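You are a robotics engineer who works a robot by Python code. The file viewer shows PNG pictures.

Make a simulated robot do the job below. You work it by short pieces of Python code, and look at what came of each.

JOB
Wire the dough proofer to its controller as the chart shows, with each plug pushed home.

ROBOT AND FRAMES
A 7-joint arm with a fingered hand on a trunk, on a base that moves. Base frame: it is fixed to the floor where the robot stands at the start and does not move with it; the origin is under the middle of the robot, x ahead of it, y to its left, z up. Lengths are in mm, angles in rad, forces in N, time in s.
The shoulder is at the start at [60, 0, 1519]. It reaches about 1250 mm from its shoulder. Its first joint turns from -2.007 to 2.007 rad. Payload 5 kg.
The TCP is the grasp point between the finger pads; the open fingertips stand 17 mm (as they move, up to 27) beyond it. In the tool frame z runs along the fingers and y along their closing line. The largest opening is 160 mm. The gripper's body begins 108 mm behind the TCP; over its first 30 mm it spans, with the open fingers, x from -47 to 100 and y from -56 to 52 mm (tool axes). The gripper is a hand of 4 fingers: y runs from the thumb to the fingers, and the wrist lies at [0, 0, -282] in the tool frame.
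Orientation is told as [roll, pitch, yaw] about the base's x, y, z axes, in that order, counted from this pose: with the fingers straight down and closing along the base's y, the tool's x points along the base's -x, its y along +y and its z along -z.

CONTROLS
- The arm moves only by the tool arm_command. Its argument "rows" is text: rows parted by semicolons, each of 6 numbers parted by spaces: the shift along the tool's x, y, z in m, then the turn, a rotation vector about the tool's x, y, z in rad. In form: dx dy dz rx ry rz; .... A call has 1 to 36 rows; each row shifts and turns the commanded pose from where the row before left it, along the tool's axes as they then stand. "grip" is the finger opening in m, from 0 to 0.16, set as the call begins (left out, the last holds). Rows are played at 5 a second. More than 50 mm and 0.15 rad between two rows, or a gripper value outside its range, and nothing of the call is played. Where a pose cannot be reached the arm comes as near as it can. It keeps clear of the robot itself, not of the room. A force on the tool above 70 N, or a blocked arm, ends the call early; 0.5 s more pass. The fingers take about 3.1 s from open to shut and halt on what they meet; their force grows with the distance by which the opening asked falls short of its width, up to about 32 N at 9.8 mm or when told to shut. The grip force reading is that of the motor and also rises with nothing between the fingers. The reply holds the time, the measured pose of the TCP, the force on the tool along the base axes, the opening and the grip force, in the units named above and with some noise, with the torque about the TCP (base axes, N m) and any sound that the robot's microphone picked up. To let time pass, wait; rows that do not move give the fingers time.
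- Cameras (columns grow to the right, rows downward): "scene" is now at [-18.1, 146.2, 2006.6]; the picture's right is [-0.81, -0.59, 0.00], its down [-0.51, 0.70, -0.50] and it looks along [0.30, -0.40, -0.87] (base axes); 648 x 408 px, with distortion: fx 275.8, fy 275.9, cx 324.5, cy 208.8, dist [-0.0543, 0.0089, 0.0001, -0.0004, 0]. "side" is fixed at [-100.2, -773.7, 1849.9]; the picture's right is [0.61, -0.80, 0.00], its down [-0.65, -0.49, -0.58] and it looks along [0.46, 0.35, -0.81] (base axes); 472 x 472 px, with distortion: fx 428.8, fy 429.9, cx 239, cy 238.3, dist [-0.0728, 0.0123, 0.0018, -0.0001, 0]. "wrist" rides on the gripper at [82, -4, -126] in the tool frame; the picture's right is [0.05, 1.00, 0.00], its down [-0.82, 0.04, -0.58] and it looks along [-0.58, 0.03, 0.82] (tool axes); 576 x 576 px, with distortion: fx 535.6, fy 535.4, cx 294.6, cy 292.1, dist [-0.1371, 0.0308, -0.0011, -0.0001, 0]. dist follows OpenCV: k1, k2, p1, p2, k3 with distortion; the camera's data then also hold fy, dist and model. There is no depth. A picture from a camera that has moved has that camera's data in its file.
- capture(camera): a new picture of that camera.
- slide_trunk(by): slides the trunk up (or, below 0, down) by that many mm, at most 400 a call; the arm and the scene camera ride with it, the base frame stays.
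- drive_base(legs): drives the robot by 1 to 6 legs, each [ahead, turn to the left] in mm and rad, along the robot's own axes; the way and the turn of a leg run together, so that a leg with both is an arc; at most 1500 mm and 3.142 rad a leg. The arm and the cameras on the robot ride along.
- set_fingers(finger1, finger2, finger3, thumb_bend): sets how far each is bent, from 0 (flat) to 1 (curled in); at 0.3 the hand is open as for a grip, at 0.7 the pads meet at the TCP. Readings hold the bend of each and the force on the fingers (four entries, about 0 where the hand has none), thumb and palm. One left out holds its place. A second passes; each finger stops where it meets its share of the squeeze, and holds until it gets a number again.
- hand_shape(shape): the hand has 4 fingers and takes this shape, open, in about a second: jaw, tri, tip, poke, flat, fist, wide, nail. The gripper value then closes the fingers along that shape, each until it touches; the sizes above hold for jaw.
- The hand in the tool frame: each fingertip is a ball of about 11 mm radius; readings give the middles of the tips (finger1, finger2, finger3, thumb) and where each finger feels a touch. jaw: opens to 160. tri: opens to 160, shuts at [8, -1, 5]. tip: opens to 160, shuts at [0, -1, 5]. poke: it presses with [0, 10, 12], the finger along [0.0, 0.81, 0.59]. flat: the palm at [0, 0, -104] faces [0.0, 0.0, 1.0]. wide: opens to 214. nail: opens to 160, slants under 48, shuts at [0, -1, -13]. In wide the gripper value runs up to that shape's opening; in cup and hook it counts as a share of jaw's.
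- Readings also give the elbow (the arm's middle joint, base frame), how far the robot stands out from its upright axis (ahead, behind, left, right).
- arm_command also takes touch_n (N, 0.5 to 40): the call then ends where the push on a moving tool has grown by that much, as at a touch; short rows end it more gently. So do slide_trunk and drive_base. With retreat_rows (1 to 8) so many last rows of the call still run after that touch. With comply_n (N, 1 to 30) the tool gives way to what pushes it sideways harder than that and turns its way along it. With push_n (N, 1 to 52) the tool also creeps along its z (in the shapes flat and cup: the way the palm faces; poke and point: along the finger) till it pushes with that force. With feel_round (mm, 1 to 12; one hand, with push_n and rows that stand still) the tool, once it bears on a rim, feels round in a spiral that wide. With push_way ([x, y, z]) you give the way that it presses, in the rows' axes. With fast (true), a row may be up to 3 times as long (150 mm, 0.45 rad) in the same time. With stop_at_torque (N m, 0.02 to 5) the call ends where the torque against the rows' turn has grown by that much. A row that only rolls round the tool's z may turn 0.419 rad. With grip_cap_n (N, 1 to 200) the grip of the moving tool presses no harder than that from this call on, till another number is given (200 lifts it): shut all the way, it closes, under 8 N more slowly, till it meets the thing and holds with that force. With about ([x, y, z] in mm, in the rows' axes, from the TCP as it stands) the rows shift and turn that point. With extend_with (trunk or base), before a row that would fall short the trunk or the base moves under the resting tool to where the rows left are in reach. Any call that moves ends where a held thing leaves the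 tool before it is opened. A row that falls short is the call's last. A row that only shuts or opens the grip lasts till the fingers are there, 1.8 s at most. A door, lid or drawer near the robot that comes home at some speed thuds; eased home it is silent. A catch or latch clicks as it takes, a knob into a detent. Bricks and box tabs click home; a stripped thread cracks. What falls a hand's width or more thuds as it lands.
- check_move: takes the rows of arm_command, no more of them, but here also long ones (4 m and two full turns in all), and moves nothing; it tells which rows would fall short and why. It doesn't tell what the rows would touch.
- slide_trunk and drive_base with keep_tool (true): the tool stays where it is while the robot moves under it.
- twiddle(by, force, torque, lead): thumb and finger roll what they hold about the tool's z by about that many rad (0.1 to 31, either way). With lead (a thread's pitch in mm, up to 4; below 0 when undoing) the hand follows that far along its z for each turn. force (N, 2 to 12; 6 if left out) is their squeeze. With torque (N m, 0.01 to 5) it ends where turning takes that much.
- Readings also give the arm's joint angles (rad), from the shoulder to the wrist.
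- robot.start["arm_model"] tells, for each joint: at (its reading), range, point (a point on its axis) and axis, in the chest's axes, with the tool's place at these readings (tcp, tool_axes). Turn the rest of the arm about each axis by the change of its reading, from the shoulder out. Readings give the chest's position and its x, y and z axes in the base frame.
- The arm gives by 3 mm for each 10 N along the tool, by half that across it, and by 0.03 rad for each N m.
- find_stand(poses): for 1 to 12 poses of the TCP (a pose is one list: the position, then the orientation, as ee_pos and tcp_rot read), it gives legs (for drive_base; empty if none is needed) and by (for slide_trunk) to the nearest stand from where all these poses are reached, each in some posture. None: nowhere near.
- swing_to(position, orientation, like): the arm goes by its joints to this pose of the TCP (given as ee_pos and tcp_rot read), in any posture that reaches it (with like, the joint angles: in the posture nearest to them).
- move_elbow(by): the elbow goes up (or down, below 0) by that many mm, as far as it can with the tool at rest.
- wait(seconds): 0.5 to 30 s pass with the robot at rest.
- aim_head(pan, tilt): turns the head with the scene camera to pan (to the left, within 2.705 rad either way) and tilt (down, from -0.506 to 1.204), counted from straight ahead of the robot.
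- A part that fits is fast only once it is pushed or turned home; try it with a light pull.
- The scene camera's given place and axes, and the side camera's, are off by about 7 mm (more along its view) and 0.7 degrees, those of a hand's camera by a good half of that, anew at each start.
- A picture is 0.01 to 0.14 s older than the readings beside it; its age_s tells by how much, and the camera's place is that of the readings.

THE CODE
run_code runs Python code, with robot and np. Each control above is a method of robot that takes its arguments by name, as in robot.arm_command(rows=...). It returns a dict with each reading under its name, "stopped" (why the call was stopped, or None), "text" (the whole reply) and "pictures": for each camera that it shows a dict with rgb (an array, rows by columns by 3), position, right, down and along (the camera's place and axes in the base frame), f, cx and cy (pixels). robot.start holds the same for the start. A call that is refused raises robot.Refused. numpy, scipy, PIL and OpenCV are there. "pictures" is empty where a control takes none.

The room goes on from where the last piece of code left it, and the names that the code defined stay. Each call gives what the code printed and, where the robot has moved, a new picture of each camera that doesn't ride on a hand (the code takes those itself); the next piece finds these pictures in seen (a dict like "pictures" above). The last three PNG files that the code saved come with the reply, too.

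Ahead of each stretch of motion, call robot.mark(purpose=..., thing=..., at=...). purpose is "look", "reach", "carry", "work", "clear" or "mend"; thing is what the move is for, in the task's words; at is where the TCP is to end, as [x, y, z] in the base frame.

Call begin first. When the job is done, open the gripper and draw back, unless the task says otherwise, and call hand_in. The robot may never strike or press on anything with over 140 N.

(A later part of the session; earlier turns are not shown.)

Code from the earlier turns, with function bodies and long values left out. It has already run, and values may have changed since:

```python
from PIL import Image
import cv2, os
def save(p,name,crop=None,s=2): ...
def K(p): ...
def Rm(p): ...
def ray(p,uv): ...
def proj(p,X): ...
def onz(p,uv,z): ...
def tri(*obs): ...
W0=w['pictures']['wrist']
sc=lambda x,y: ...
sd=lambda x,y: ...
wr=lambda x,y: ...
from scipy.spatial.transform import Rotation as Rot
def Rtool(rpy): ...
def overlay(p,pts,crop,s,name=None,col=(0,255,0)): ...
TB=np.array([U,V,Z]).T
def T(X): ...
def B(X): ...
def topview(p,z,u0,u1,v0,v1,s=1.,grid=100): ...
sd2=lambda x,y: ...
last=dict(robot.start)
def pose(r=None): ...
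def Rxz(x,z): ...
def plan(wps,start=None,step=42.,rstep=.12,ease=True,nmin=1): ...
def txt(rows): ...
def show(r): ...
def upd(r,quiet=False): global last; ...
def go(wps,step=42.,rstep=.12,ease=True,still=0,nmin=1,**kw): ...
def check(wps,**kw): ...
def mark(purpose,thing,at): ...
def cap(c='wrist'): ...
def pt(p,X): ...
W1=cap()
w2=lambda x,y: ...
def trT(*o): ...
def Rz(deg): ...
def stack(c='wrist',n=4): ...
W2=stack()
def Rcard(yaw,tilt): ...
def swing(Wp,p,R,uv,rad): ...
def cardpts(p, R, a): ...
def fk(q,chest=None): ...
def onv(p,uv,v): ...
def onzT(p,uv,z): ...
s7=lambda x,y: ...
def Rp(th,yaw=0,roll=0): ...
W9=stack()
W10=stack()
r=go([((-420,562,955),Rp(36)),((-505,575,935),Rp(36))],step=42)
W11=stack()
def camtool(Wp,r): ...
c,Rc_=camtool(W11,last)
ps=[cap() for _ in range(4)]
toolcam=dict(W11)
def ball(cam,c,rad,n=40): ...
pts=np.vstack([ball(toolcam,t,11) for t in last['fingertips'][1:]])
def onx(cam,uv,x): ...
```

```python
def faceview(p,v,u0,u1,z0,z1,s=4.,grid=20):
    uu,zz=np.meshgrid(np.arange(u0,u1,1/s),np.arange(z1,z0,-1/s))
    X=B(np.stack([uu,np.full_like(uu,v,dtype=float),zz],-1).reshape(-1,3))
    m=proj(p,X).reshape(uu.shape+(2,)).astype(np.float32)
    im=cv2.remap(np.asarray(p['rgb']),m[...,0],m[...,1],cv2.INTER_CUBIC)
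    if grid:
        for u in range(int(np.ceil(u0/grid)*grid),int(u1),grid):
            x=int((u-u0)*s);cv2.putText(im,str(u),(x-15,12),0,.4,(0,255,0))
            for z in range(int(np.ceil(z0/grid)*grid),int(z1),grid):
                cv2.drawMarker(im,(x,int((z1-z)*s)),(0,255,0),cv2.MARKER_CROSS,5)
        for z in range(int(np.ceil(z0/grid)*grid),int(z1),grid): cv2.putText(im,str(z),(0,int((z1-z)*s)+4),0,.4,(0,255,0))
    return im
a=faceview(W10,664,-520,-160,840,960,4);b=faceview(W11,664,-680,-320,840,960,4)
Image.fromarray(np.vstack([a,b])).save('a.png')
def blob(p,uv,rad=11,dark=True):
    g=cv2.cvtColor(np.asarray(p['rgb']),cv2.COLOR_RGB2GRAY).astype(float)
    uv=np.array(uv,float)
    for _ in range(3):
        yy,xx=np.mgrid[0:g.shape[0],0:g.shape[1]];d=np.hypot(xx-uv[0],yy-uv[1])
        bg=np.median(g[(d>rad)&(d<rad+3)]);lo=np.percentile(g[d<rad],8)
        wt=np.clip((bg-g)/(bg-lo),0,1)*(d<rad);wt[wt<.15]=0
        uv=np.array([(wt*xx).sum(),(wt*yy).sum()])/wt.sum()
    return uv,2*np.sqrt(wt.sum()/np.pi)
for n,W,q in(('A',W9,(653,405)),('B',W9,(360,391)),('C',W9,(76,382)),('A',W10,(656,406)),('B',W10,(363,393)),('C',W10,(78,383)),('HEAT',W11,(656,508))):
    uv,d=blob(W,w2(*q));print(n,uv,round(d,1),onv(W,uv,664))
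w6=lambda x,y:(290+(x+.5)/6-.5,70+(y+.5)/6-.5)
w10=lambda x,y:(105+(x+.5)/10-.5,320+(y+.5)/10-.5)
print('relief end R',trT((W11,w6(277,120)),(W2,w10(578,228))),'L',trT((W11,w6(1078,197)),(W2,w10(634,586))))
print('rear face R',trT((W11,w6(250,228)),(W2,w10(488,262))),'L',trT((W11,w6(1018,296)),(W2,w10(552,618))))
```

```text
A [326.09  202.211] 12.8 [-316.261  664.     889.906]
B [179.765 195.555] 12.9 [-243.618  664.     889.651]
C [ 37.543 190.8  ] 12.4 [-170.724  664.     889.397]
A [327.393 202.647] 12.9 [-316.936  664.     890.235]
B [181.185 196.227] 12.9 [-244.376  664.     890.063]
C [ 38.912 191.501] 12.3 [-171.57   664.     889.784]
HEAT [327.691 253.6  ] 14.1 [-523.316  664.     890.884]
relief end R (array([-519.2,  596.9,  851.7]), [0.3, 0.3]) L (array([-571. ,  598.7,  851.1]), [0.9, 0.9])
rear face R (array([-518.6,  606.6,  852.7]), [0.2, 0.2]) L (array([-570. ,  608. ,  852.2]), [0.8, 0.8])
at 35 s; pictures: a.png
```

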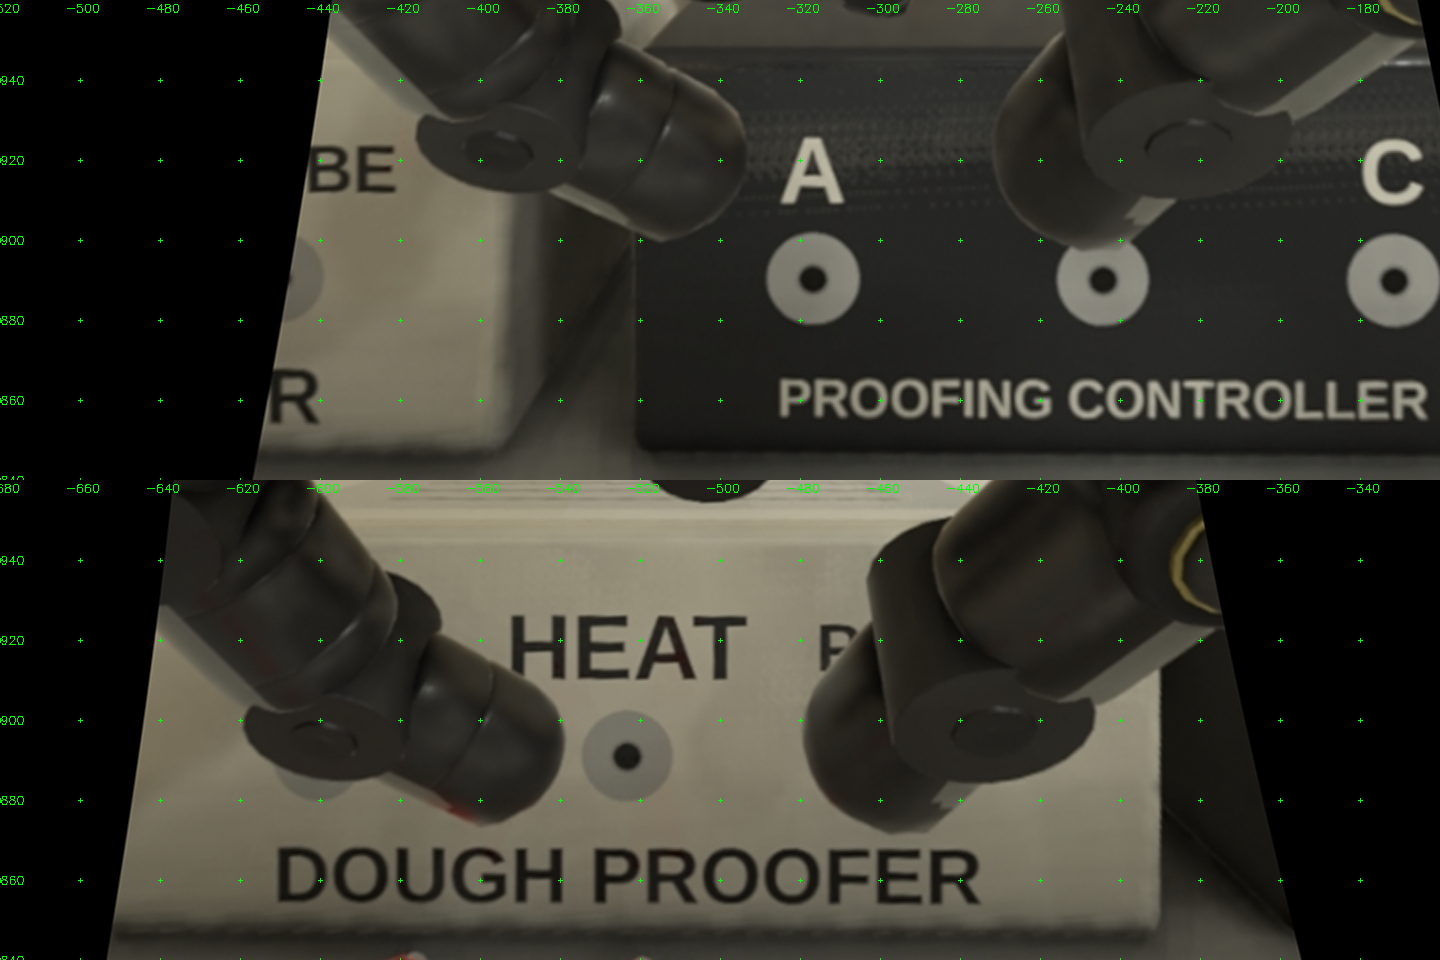

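```python
from scipy.optimize import least_squares
CT=np.array([82.3,-3.8,-125.7]);RCT=Rc_.copy()   # nominal camera in tool frame
def fix(p,x):
    R=Rm(p);q=dict(p);q['position']=np.array(p['position'])+R.T@x[:3]
    q['right'],q['down'],q['along']=Rot.from_rotvec(x[3:6]).as_matrix()@R
    return q
def fpx(p,v,u,z): return proj(p,B((u,v,z)))
# ball outlines picked in the x3 crop of W11
w3=lambda x,y:(100+(x+.5)/3-.5,180+(y+.5)/3-.5)
obs={'corner':[(W0,wr(583,320),1.5),(W1,w2(873,608),1.5),(W2,w2(768,718),1.5)],
 'cardBL':[(W0,wr(80,168),1),(W1,w2(553,341),1)],
 'relR':[(W11,w6(277,120),.6),(W2,w10(578,228),.6)],
 'relL':[(W11,w6(1078,197),.6),(W2,w10(634,586),.6),(W0,wr(64,434),1)],
 'rearR':[(W11,w6(250,228),.6),(W2,w10(488,262),.8)],
 'rearL':[(W11,w6(1018,296),.6),(W2,w10(552,618),.8)],
 'R':[(W10,fpx(W10,664,-520+320/4,960-423/4),.7),(W11,fpx(W11,664,-680+980/4,960-(904-480)/4),.7)]}
names=list(obs)
X0=np.concatenate([T(tri(*[(a,b) for a,b,_ in obs[n]])[0]) for n in names])
tc0=dict(toolcam);tc0['position']=CT
def resid(x):
    e=[x[:3]/3,x[3:6]/.007];zt=x[6];PX={n:x[7+3*i:10+3*i] for i,n in enumerate(names)}
    for n in names:
        for W,uv,s in obs[n]: e.append((pt(fix(W,x),PX[n])-uv)/(s+.8))
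    e.append([(PX['corner'][2]-zt+2)/3,(PX['cardBL'][2]-zt-2)/2]+[(PX[k][2]-zt-7.3)/1 for k in('rearR','rearL')]+[(PX[k][2]-zt-7)/1.5 for k in('relR','relL')])
    e.append([(onv(fix(W11,x),fpx(W11,664,-500,847.5),PX['R'][1])[2]-zt)/1.2])
    tc=fix(tc0,x)
    e.append((proj(tc,(0.2,29.6,6.2))-w3(897,251))/3);e.append((proj(tc,(-30,-24.6,-51.5))-w3(260,944))/3)
    return np.concatenate([np.ravel(a) for a in e])
sol=least_squares(resid,np.r_[np.zeros(6),850,X0],x_scale=np.r_[1,1,1,.002,.002,.002,np.ones(1+len(X0))])
HE=sol.x[:6];cov=np.linalg.inv(sol.jac.T@sol.jac)
print(HE[:3],np.degrees(HE[3:]),'table',sol.x[6],'sd',np.sqrt(np.diag(cov))[:7],'cost',sol.cost)
for i,n in enumerate(names): print(n,sol.x[7+3*i:10+3*i])
print(sol.fun.round(1))
```

```text
[-1.488 -0.129  3.224] [ 0.203 -0.404  0.024] table 849.6789036768357 sd [0.764 0.732 1.242 0.003 0.004 0.003 1.105] cost 3.2616275998199415
corner [-695.787  292.202  847.952]
cardBL [-463.778  458.13   852.494]
relR [-518.696  594.612  856.131]
relL [-569.189  596.339  856.03 ]
rearR [-518.12   604.209  856.858]
rearL [-568.242  605.446  856.834]
R [-437.392  661.971  857.205]
[-0.5 -0.   1.1  0.5 -1.   0.1  0.  -0.3  0.1 -0.1 -0.3  0.5  0.4 -0.1 -0.5 -0.2 -0.1  0.1  0.2  0.2 -0.   0.3  0.2  0.4  0.2 -0.8 -0.   0.   0.1
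  0.1 -0.1  0.   0.2  0.2 -0.3 -0.2  0.3  0.3  0.1  0.4 -0.1 -0.1 -0.4 -0.4  0.7  0.2 -0.2 -0.4  0.1]
at 35 s; pictures: none, as the robot has not moved
```

```python
def wp(n=3):
    W=stack('wrist',n);W['r']=last;return W
def cw(W): return fix(W,HE)
TH=34
print('wall',onzT(cw(W0),wr(520,52),0),onzT(cw(W1),w2(900,180),0),onzT(cw(W1),w2(1050,143),0))
mark('reach','red lead, first plug',(-519,608.7,866))
r=upd(robot.set_fingers(finger2=0.645,thumb_bend=0.645));print(r['fingertips'])
r=go([((-517,596,900),Rp(TH)),((-519,605,882),Rp(TH))],step=22,still=1)
W12=wp()
def octa(c,R,rad=7.8,L=26.,phase=0):
    # c rear-face centre, R columns: side, axis, up
    t=np.radians(np.arange(8)*45+phase);ring=np.outer(np.sin(t),R[:,0])*rad+np.outer(np.cos(t),R[:,2])*rad
    return np.vstack([c+ring,c+ring+R[:,1]*L])
I3=np.eye(3)
overlay(cw(W12),B(np.vstack([octa(np.array([-518.1,604.2,857]),I3),octa(np.array([-568.2,605.4,857]),I3)])),(150,120,510,380),3.3,'a.png');
```

```text
wall [-710.195  258.886    0.   ] [-706.198 -145.936    0.   ] [-702.201 -378.398    0.   ]
t 35.5 stop None | pos [-504.8  576.3  935. ] x [ 0.001 -0.805 -0.593] z [ 0.003  0.593 -0.805] | F [-0.2  1.  -0.3] M [ 0.    0.   -0.01] | gap 140.2 0.1 ff [0.1, 0.1, 0.1, 0.1, 0.1, 0.0] | q [0.265, 1.328, 0.305, 1.731, 1.002, -0.799, -1.977] elbow [-350.  430. 1594.]
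[[29.9, 126.7, -16.0], [0.4, 22.5, 5.9], [-29.8, -25.3, -53.3], [-0.2, -25.0, 4.4]]
t 37.0 stop None | pos [-520.4  604.9  880.7] x [-0.006 -0.831 -0.556] z [ 0.001  0.556 -0.831] | F [-0.3  0.1  0.2] M [0.01 0.03 0.04] | gap 140.1 0.1 ff [0.1, 0.1, 0.0, 0.0, 0.1, 0.1] | q [0.272, 1.431, 0.29, 1.56, 1.049, -0.707, -2.072] elbow [-350.  438. 1544.]
at 37 s; pictures: scene, side, a.png
```

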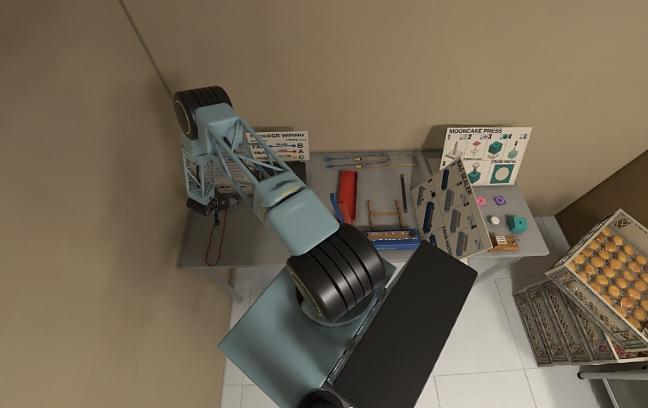

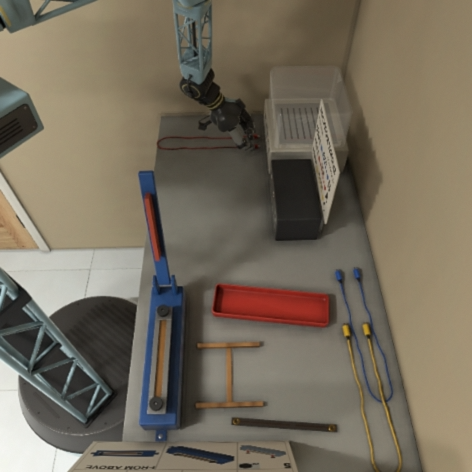

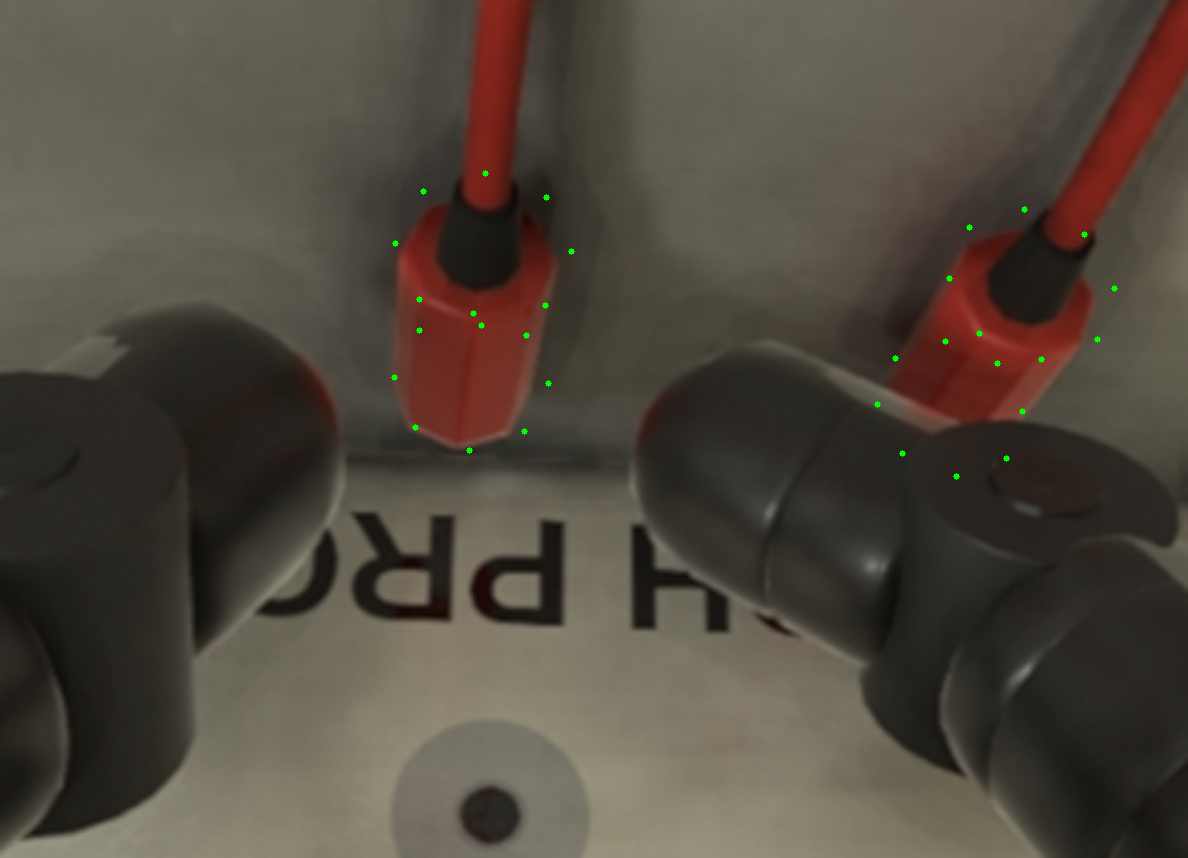

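```python
def posecam(W):
    R=Rm(W).T@RCT; p=np.array(W['position'])-R@CT
    return T(p),TB.T@R
print(posecam(W12),pose())
def rel(d,n=None,step=10,still=0,rot=None,R=None,**kw):
    # shift d in table axes, from the commanded pose
    R=pose()[1] if R is None else R
    d=np.array(d,float);n=n or max(1,int(np.ceil(np.linalg.norm(d)/step)))
    rows=[np.r_[R.T@d/n/1000,0,0,0]]*n+[np.zeros(6)]*still
    return upd(robot.arm_command(rows=txt(rows),**kw))
R=pose()[1]
rows=[np.r_[R.T@np.array(d)/1000,0,0,0] for d in [(1.0,2,-4),(.5,1.5,-4),(0,.5,-3)]+[(0,0,-1.5)]*5]
r=upd(robot.arm_command(rows=txt(rows),touch_n=3))
W13=wp();print(posecam(W13)[0],r['fingertips'],r['text'][-600:])
save(W13,'a.png',(150,120,510,380),3.3)
```

```text
(array([-518.721,  604.283,  880.96 ]), array([[-0.003, -1.   , -0.003],
       [-0.832,  0.001,  0.555],
       [-0.555,  0.004, -0.832]])) (array([-520.368,  604.867,  880.7  ]), array([[-0.006, -1.   ,  0.001],
       [-0.831,  0.005,  0.556],
       [-0.556,  0.002, -0.831]]))
t 38.5 stop stopped in row 5: the force on the tool changed by as much as was asked; the commanded pose now lies on the row's line, as far along as the tool got | pos [-517.2  609.3  869.7] x [-0.006 -0.831 -0.556] z [ 0.001  0.556 -0.831] | F [ 0.5  0.8 -0.2] M [ 0.07 -0.03  0.01] | gap 139.5 0.3 ff [0.0, 0.0, 0.0, 0.0, 0.9, 0.1] | q [0.272, 1.452, 0.281, 1.534, 1.045, -0.698, -2.073] elbow [-347.  433. 1535.]
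  >> touch: [-, -, -, [8.1, -26.6, 18.4]]
[-517.473  609.368  869.897] [[29.9, 126.7, -16.0], [0.4, 22.5, 5.9], [-29.8, -25.3, -53.3], [0.6, -23.8, 3.8]] -, -, -, [8.1, -26.6, 18.4]]
joint angles: [0.272, 1.452, 0.281, 1.534, 1.045, -0.698, -2.073]
elbow: [541.7, -121.0, 1534.7]
joints allow a turn about the tool's z of: [2.967, -4.189]
trunk travel left (down, up): [-872.0, 118.0]
robot x, y, heading: [1.3, 1.9, -0.003]
stands out: [880.0, 310.0, 350.0, 350.0]
chest position: [-0.4, -0.3, 1517.2]
chest axes: [[1.0, 0.0, -0.0001], [0.0, 1.0, 0.0], [0.0001, 0.0, 1.0]]
head pan, tilt: [-0.941, 1.045]
stopped in row 5: the force on the tool changed by as much as was asked; the commanded pose now lies on the row's line, as far along as the tool got
at 38 s; pictures: scene, side, a.png
```

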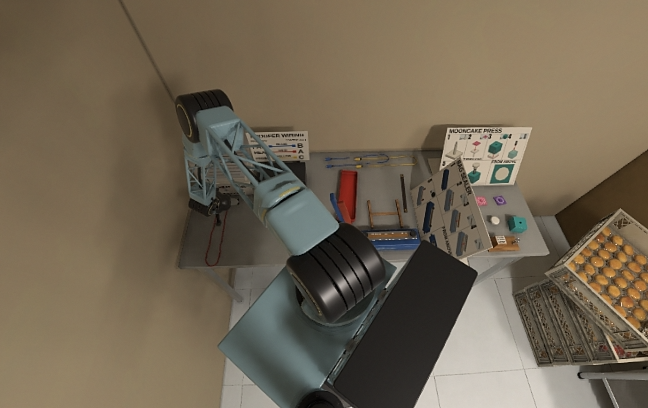

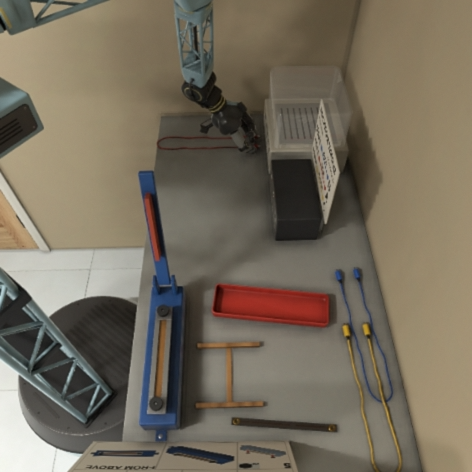

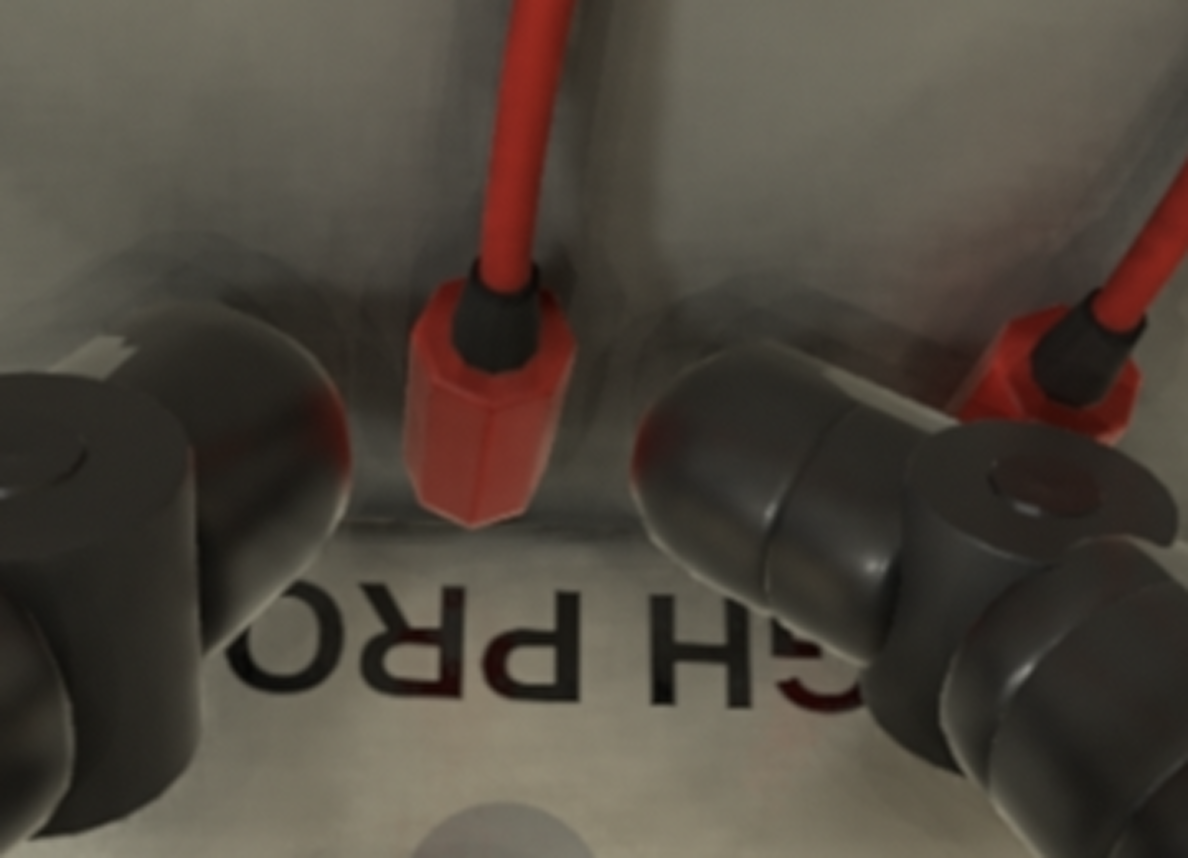

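```python
def touchline(r):
    return [l for l in r['text'].split('\n') if l.startswith('touch')]
r=rel((0.3,0.5,-1.5),n=1)
r=upd(robot.set_fingers(finger2=0.71,thumb_bend=0.71))
print(r['fingertips'],r['bend'])
W14=wp();print(posecam(W14)[0])
save(W14,'a.png',(150,120,510,380),3.3)
```

```text
t 39.2 stop None | pos [-517.5  609.5  869.5] x [-0.004 -0.831 -0.556] z [ 0.002  0.556 -0.831] | F [-0.5 -0.1  3.8] M [-0.01 -0.09  0.01] | gap 140.0 1.4 ff [0.0, 0.0, 0.1, 0.0, 3.2, 0.0] | q [0.271, 1.454, 0.281, 1.532, 1.049, -0.698, -2.075] elbow [-350.  437. 1535.]
  >> touch: [-, -, -, [8.0, -28.4, 19.1]]
t 40.3 stop None | pos [-517.7  609.4  870.7] x [-0.005 -0.83  -0.558] z [ 0.004  0.558 -0.83 ] | F [-0.7 -1.1  7.1] M [ 0.05 -0.08 -0.03] | gap 132.3 9.5 ff [0.0, 7.4, 0.0, 0.0, 11.6, 0.1] | q [0.269, 1.45, 0.281, 1.534, 1.052, -0.702, -2.079] elbow [-350.  436. 1535.]
  >> touch: [-, [3.2, 2.3, 9.5], -, [5.3, -12.4, 14.2]]
[[29.9, 126.7, -16.0], [0.3, 9.6, 4.8], [-29.8, -25.3, -53.3], [0.4, -15.9, 5.6]] [0.0, 0.71, 1.0, 0.69]
[-516.653  608.831  871.388]
at 40 s; pictures: scene, side, a.png
```

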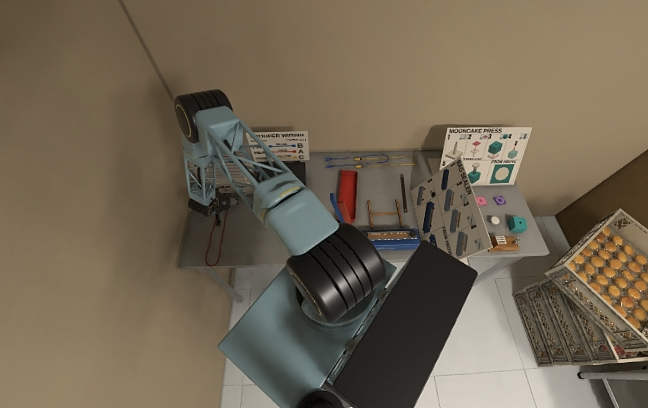

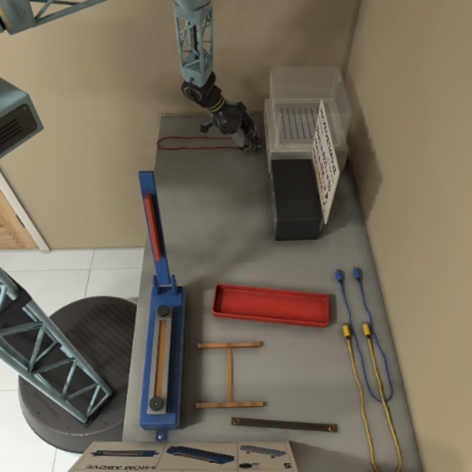

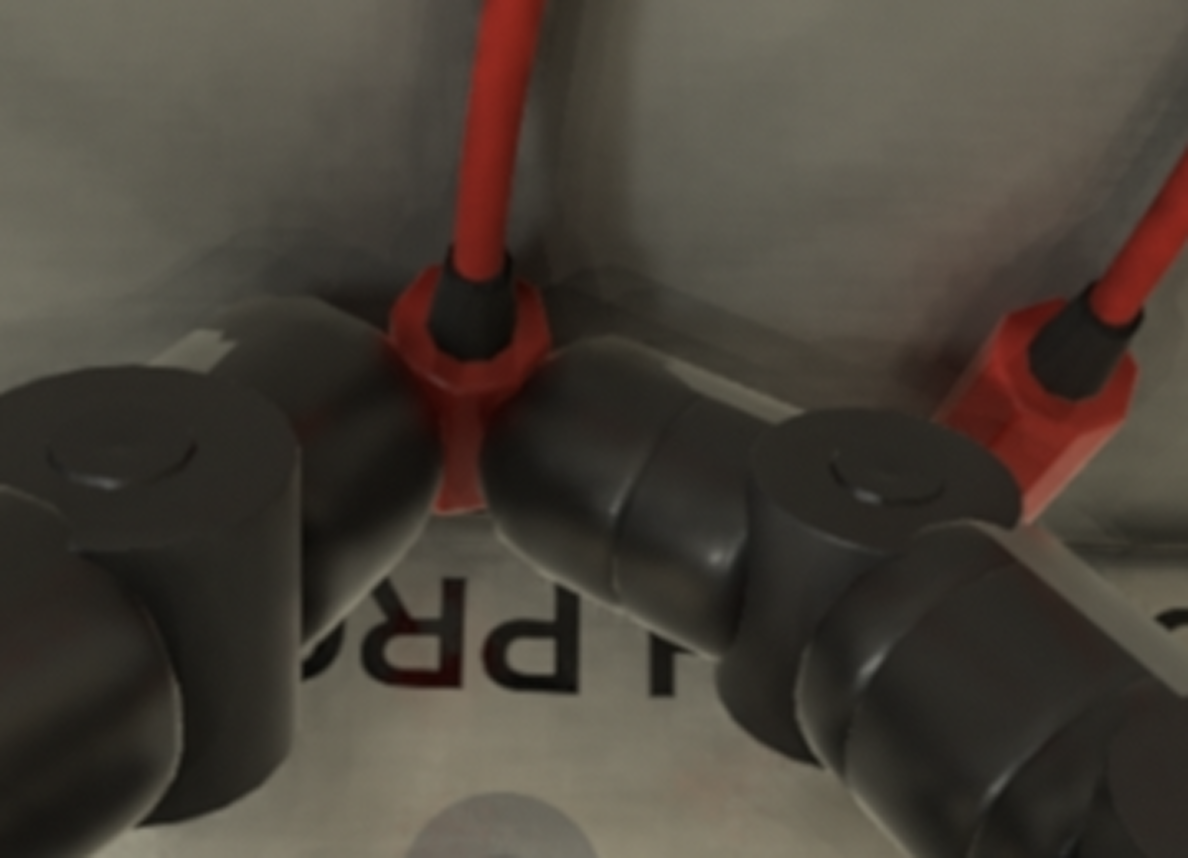

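```python
mark('carry','red lead, first plug to socket A',(-317,630,905))
R=pose()[1]
rows=[np.r_[R.T@np.array(d)/1000,0,0,0] for d in [(0,0,3),(0,-1,5),(0,-2,6),(0,-2,6)]]
r=upd(robot.arm_command(rows=txt(rows)))
print(r['fingertips'],r['bend'])
W15=wp();print(posecam(W15)[0])
save(W15,'a.png',(150,120,510,380),3.3)
```

```text
t 41.6 stop stopped in row 4: the held thing left the tool; the commanded pose is now the measured one | pos [-517.   608.1  881.8] x [-0.004 -0.831 -0.556] z [ 0.001  0.556 -0.831] | F [ 0.8  0.2 -0.7] M [ 0.01 -0.02  0.01] | gap 128.4 0.0 ff [0.0, 0.0, 0.0, 0.1, 0.0, 0.0] | q [0.267, 1.426, 0.279, 1.562, 1.052, -0.7, -2.07] elbow [-351.  434. 1548.]
[[29.9, 126.7, -16.0], [0.3, 9.6, 4.8], [-29.8, -25.3, -53.3], [0.2, -13.5, 3.9]] [0.0, 0.71, 1.0, 0.36]
[-517.715  606.266  882.25 ]
at 42 s; pictures: scene, side, a.png
```

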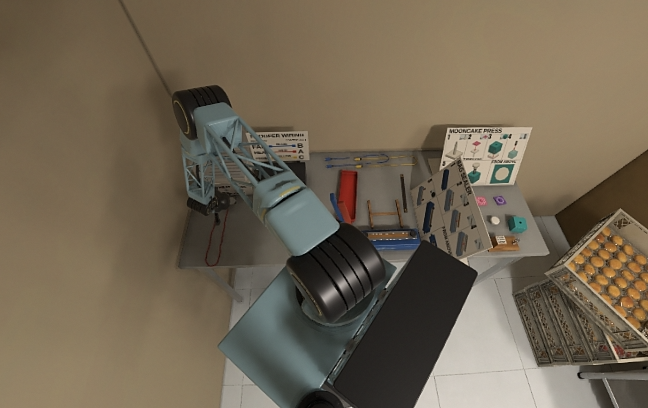

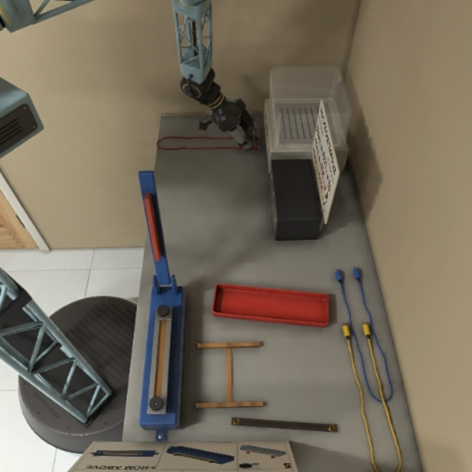

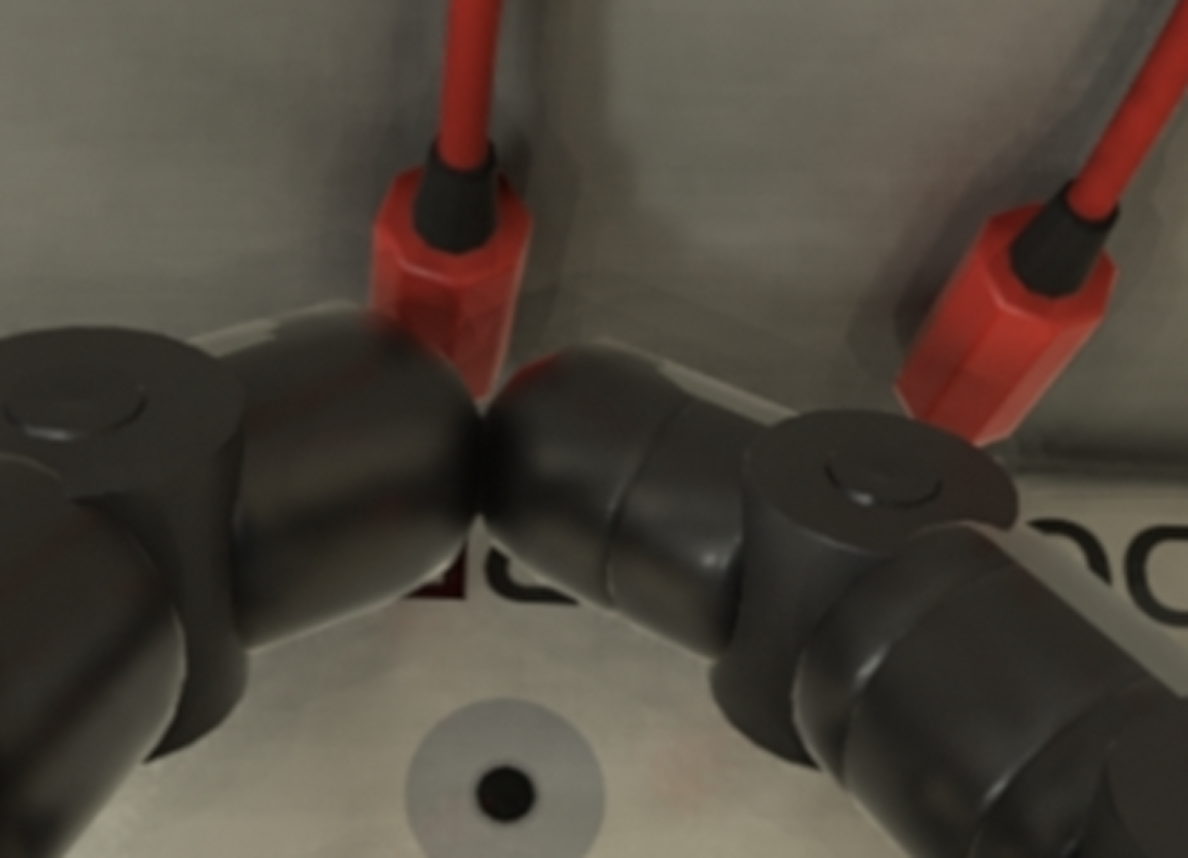

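```python
mark('mend','red lead, first plug: new pinch',(-517,600,905))
r=rel((0,-7,22),n=2)
r=upd(robot.hand_shape(shape='nail'));print(r['fingertips'],r['bend'])
r=upd(robot.arm_command(rows='0 0 0 0 0 0',grip=0.024));print(r['fingertips'],r['bend'])
W16=wp();save(W16,'a.png',None,2)
```

```text
t 42.6 stop None | pos [-518.   599.9  904.7] x [-0.004 -0.831 -0.556] z [-0.001  0.556 -0.831] | F [-0.1 -0.4  0.3] M [-0.03 -0.01 -0.01] | gap 128.4 0.1 ff [0.0, 0.0, 0.1, 0.0, 0.0, 0.1] | q [0.264, 1.381, 0.283, 1.614, 1.058, -0.707, -2.058] elbow [-349.  432. 1569.]
t 43.5 stop None | pos [-518.1  600.   904.7] x [-0.004 -0.831 -0.556] z [ 0.001  0.556 -0.831] | F [0.4 0.2 0.7] M [0.03 0.01 0.02] | gap 159.9 0.1 ff [0.1, 0.1, 0.1, 0.0, 0.0, 0.1] | q [0.264, 1.382, 0.281, 1.613, 1.059, -0.707, -2.059] elbow [-349.  432. 1569.]
[[29.7, 125.3, -14.4], [-0.6, 88.9, 7.2], [-30.5, 121.8, -12.5], [0.3, -89.1, 6.0]] [0.01, 0.31, 0.05, 0.31]
t 47.0 stop None | pos [-518.1  600.1  904.6] x [-0.004 -0.831 -0.556] z [ 0.001  0.556 -0.831] | F [ 0.6 -0.   0.3] M [-0.01 -0.01 -0.02] | gap 22.7 0.0 ff [0.1, 0.0, 0.0, 0.0, 0.0, 0.0] | q [0.264, 1.382, 0.281, 1.613, 1.061, -0.707, -2.059] elbow [-349.  432. 1569.]
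[[30.9, 123.5, -14.7], [0.7, 22.5, -11.2], [-30.2, 123.2, -14.0], [0.0, -24.9, -14.0]] [0.02, 0.7, 0.02, 0.54]
at 47 s; pictures: scene, side, a.png
```

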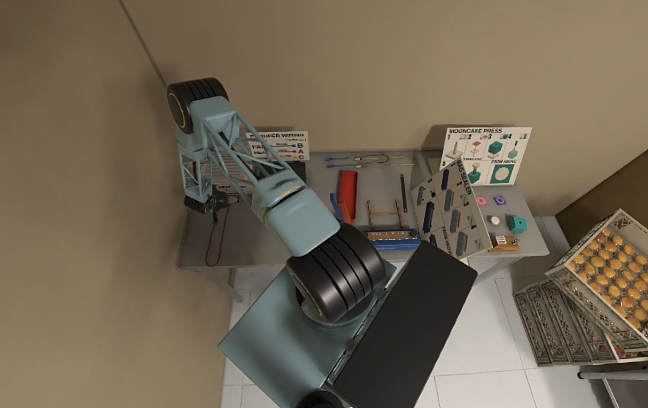

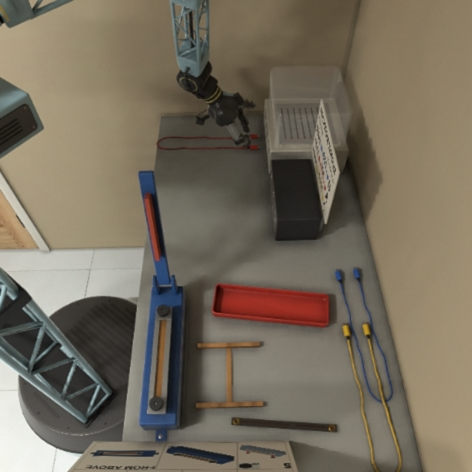

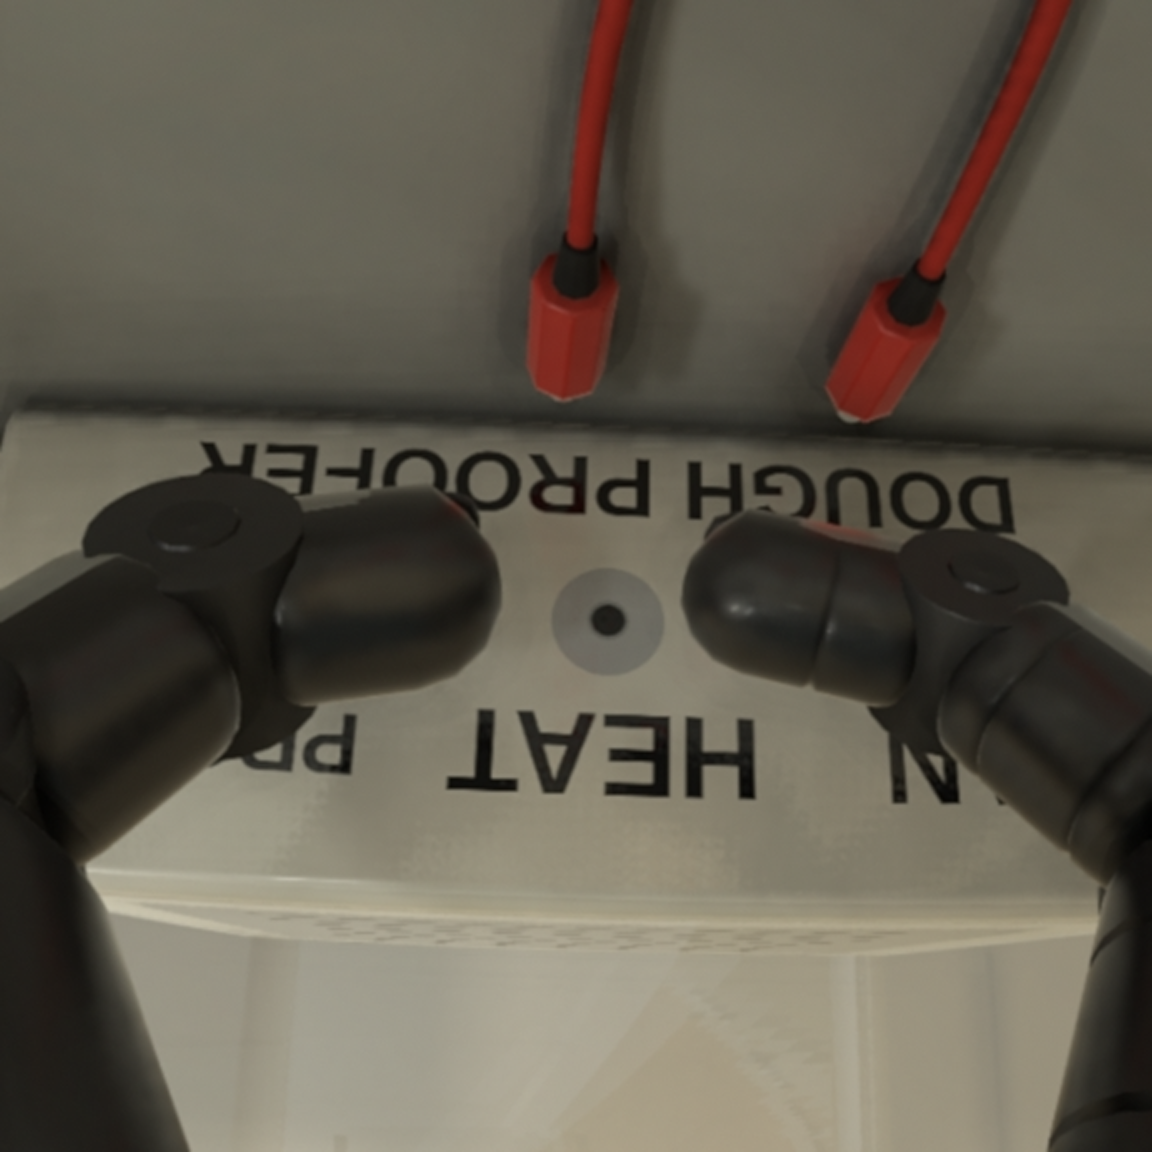

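```python
C16=cw(W16)
print('rear',onzT(C16,w2(574,283),856.7),'front top',onzT(C16,w2(566,398),863.3),'relief end',onzT(C16,w2(581,238),856.7))
print('L rear',onzT(C16,w2(909,308),857),'front top',onzT(C16,w2(865,420),864))
hs=[]
for W,q in((W11,w2(656,508)),(W12,(150+490/3.3,120+814/3.3)),(W15,(150+505/3.3,120+793/3.3)),(W16,w2(608,620))):
    uv,d=blob(W,q,rad=12);hs.append((cw(W),uv));print(uv,d,onv(cw(W),uv,662))
print(trT(*hs))
for n,q in(('A',(656,406)),('B',(363,393)),('C',(78,383))):
    print(n,onv(cw(W10),blob(W10,w2(*q))[0],662),onv(cw(W9),blob(W9,np.array(w2(*q))-[1.3,.5])[0],662))
print('face top',onv(C16,w2(600,893),662),onv(C16,w2(600,905),662),'lid foot',onzT(C16,w2(600,918),952),onzT(cw(W11),w2(800,778),952),onv(cw(W11),w2(800,752),662))
print('ctl top',onv(cw(W9),w2(600,625),662))
a=topview(cw(W2),950,-700,-380,620,760,4,20);save(W16,'b.png',(0,400,300,576),4);Image.fromarray(a).save('a.png')
tc=fix(tc0,HE)
print('thumb IP',onx(tc,w2(193,527),13),'DIP2',onx(tc,w2(983,571),11))
```

```text
rear [-512.604  603.469  856.7  ] front top [-512.198  628.151  863.3  ] relief end [-513.284  592.279  856.7  ]
L rear [-567.461  604.472  857.   ] front top [-566.586  629.399  864.   ]
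[327.691 253.603] 14.196938314745443 [-523.172  662.     892.752]
[297.942 366.698] 18.17295604173647 [-522.403  662.     894.742]
[302.773 360.231] 17.79311413076626 [-523.025  662.     894.031]
[303.479 309.553] 16.855200214206054 [-522.216  662.     892.917]
(array([-522. ,  651.7,  896.8]), [0.3, 0.3, 0.5, 0.5])
A [-316.872  662.     892.81 ] [-316.215  662.     892.485]
B [-246.052  662.     892.764] [-245.32   662.     892.361]
C [-175.294  662.     892.615] [-174.481  662.     892.237]
face top [-521.892  662.     945.551] [-521.939  662.     947.697] lid foot [-520.113  627.365  952.   ] [-556.489  668.792  952.   ] [-554.965  662.     947.406]
ctl top [-304.709  662.     948.62 ]
thumb IP [ 13.    -47.063 -20.459] DIP2 [ 11.     46.204 -19.41 ]
at 47 s; pictures: b.png, a.png
```

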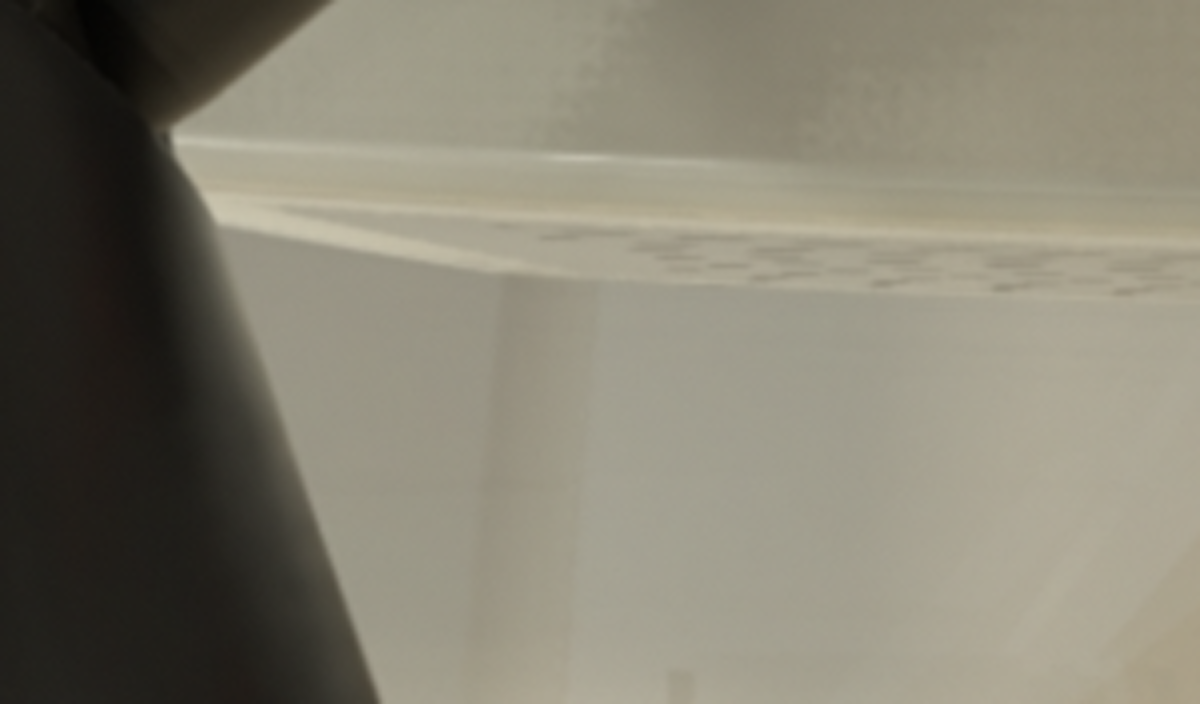

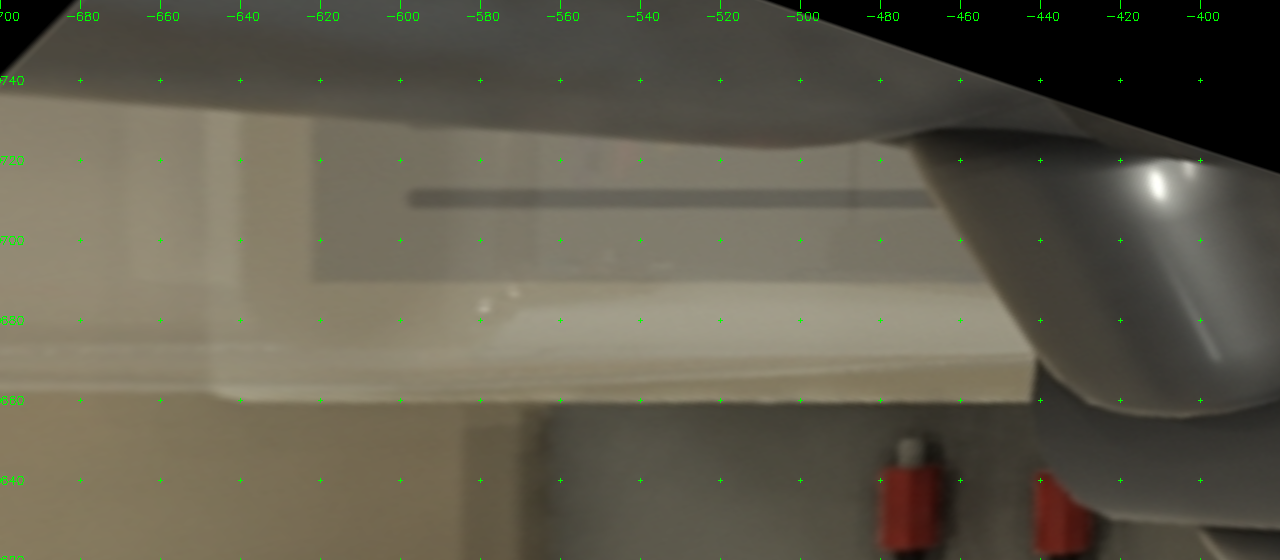

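```python
mark('reach','red lead, first plug',(-512,610,850.5))
r=go([((-513,606,885),Rp(17)),((-512,610,867),Rp(6))],step=20,rstep=.1,still=1,grip=0.020)
print(r['fingertips'])
W17=wp();print(posecam(W17)[0])
overlay(cw(W17),B(np.vstack([octa(np.array([-512.6,603.5,856.6]),Rz(-1),7,25.5,22.5),octa(np.array([-567.5,604.5,857]),Rz(-2),7,25.5)])),(120,150,520,480),3,'a.png');
```

```text
t 50.7 stop None | pos [-509.4  609.5  867. ] x [ 0.    -0.994 -0.106] z [ 0.002  0.106 -0.994] | F [ 1.3 -0.3  0.1] M [ 0.01 -0.02 -0.01] | gap 20.6 0.0 ff [0.0, 0.0, 0.0, 0.1, 0.1, 0.0] | q [-0.096, 1.464, -0.426, 1.351, 0.909, 0.428, -1.466] elbow [-458.  328. 1533.]
[[30.2, 125.4, -14.7], [0.0, 21.2, -11.6], [-30.3, 123.3, -12.8], [-0.5, -23.3, -14.2]]
[-509.794  610.16   866.152]
at 51 s; pictures: scene, side, a.png
```

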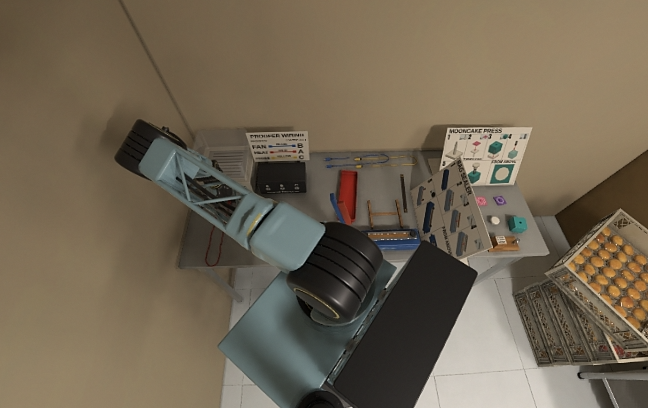

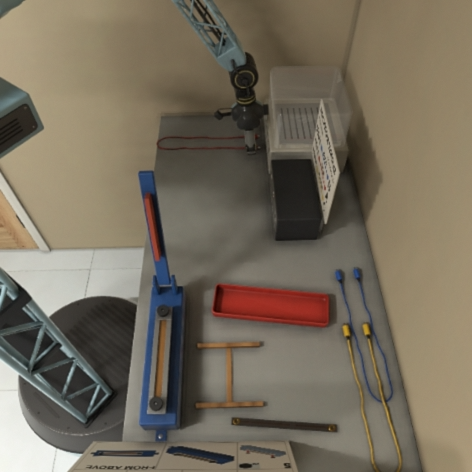

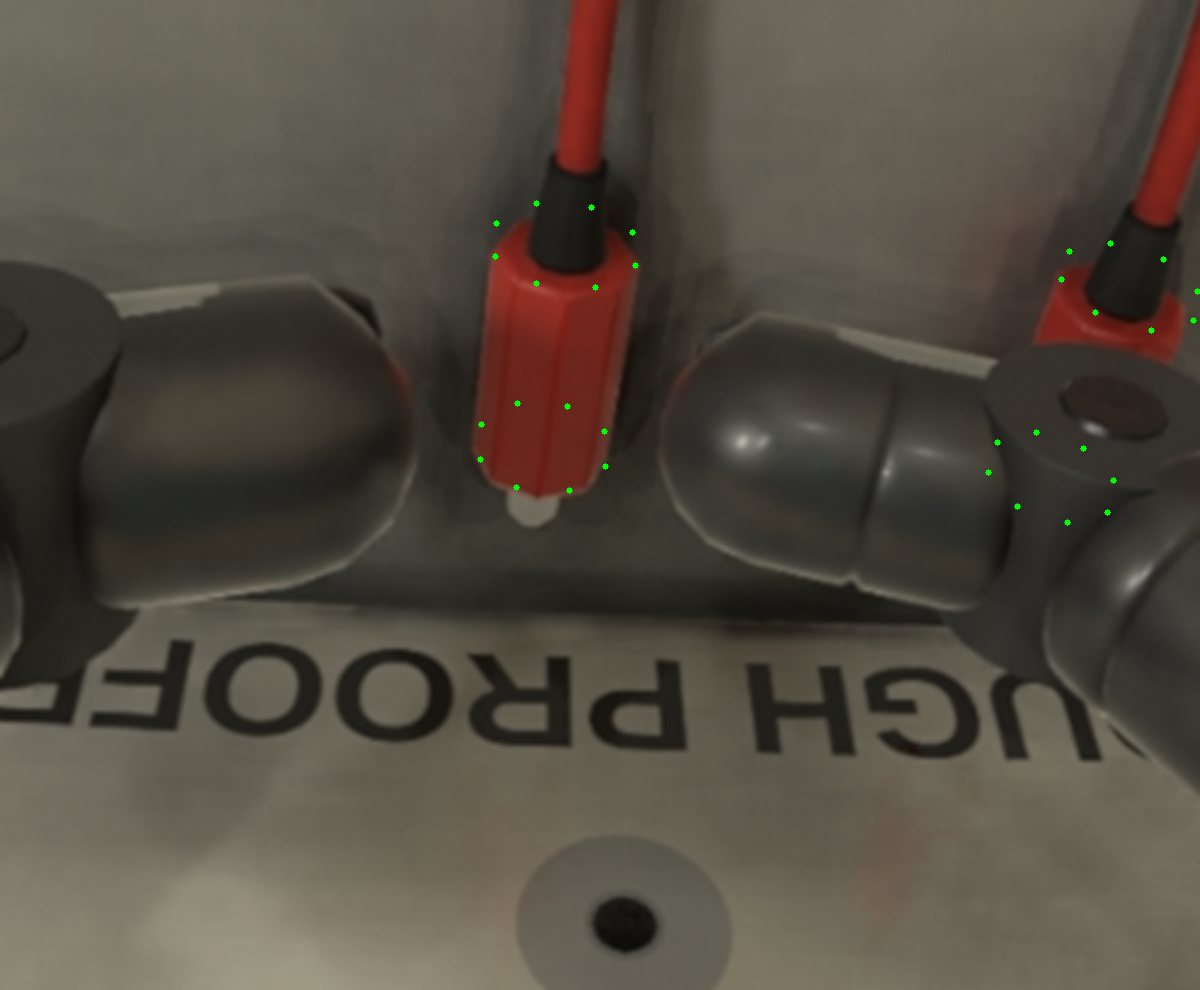

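```python
R=pose()[1]
rows=[np.r_[R.T@np.array(d)/1000,0,0,0] for d in [(-.3,.5,-5),(0,.5,-5),(0,0,-3.5)]+[(0,0,-1.5)]*5]
r=upd(robot.arm_command(rows=txt(rows),touch_n=3));print(r['fingertips'])
W18=wp();print(posecam(W18)[0]);save(W18,'a.png',(120,150,520,480),3)
```

```text
t 52.7 stop stopped in row 8: the force on the tool changed by as much as was asked; the commanded pose now lies on the row's line, as far along as the tool got | pos [-511.3  610.1  850. ] x [-0.002 -0.994 -0.107] z [ 0.002  0.107 -0.994] | F [-0.  -0.2  1.7] M [-0.    0.03  0.02] | gap 20.5 0.0 ff [0.1, 0.9, 0.0, 0.0, 0.1, 0.0] | q [-0.089, 1.497, -0.419, 1.314, 0.906, 0.422, -1.454] elbow [-457.  329. 1513.]
  >> touch: [-, [5.0, 14.1, -1.3], -, -]
[[30.2, 125.4, -14.7], [0.2, 20.5, -11.6], [-30.3, 123.3, -12.8], [-0.5, -23.3, -14.2]]
[-511.013  609.188  849.509]
at 53 s; pictures: scene, side, a.png
```

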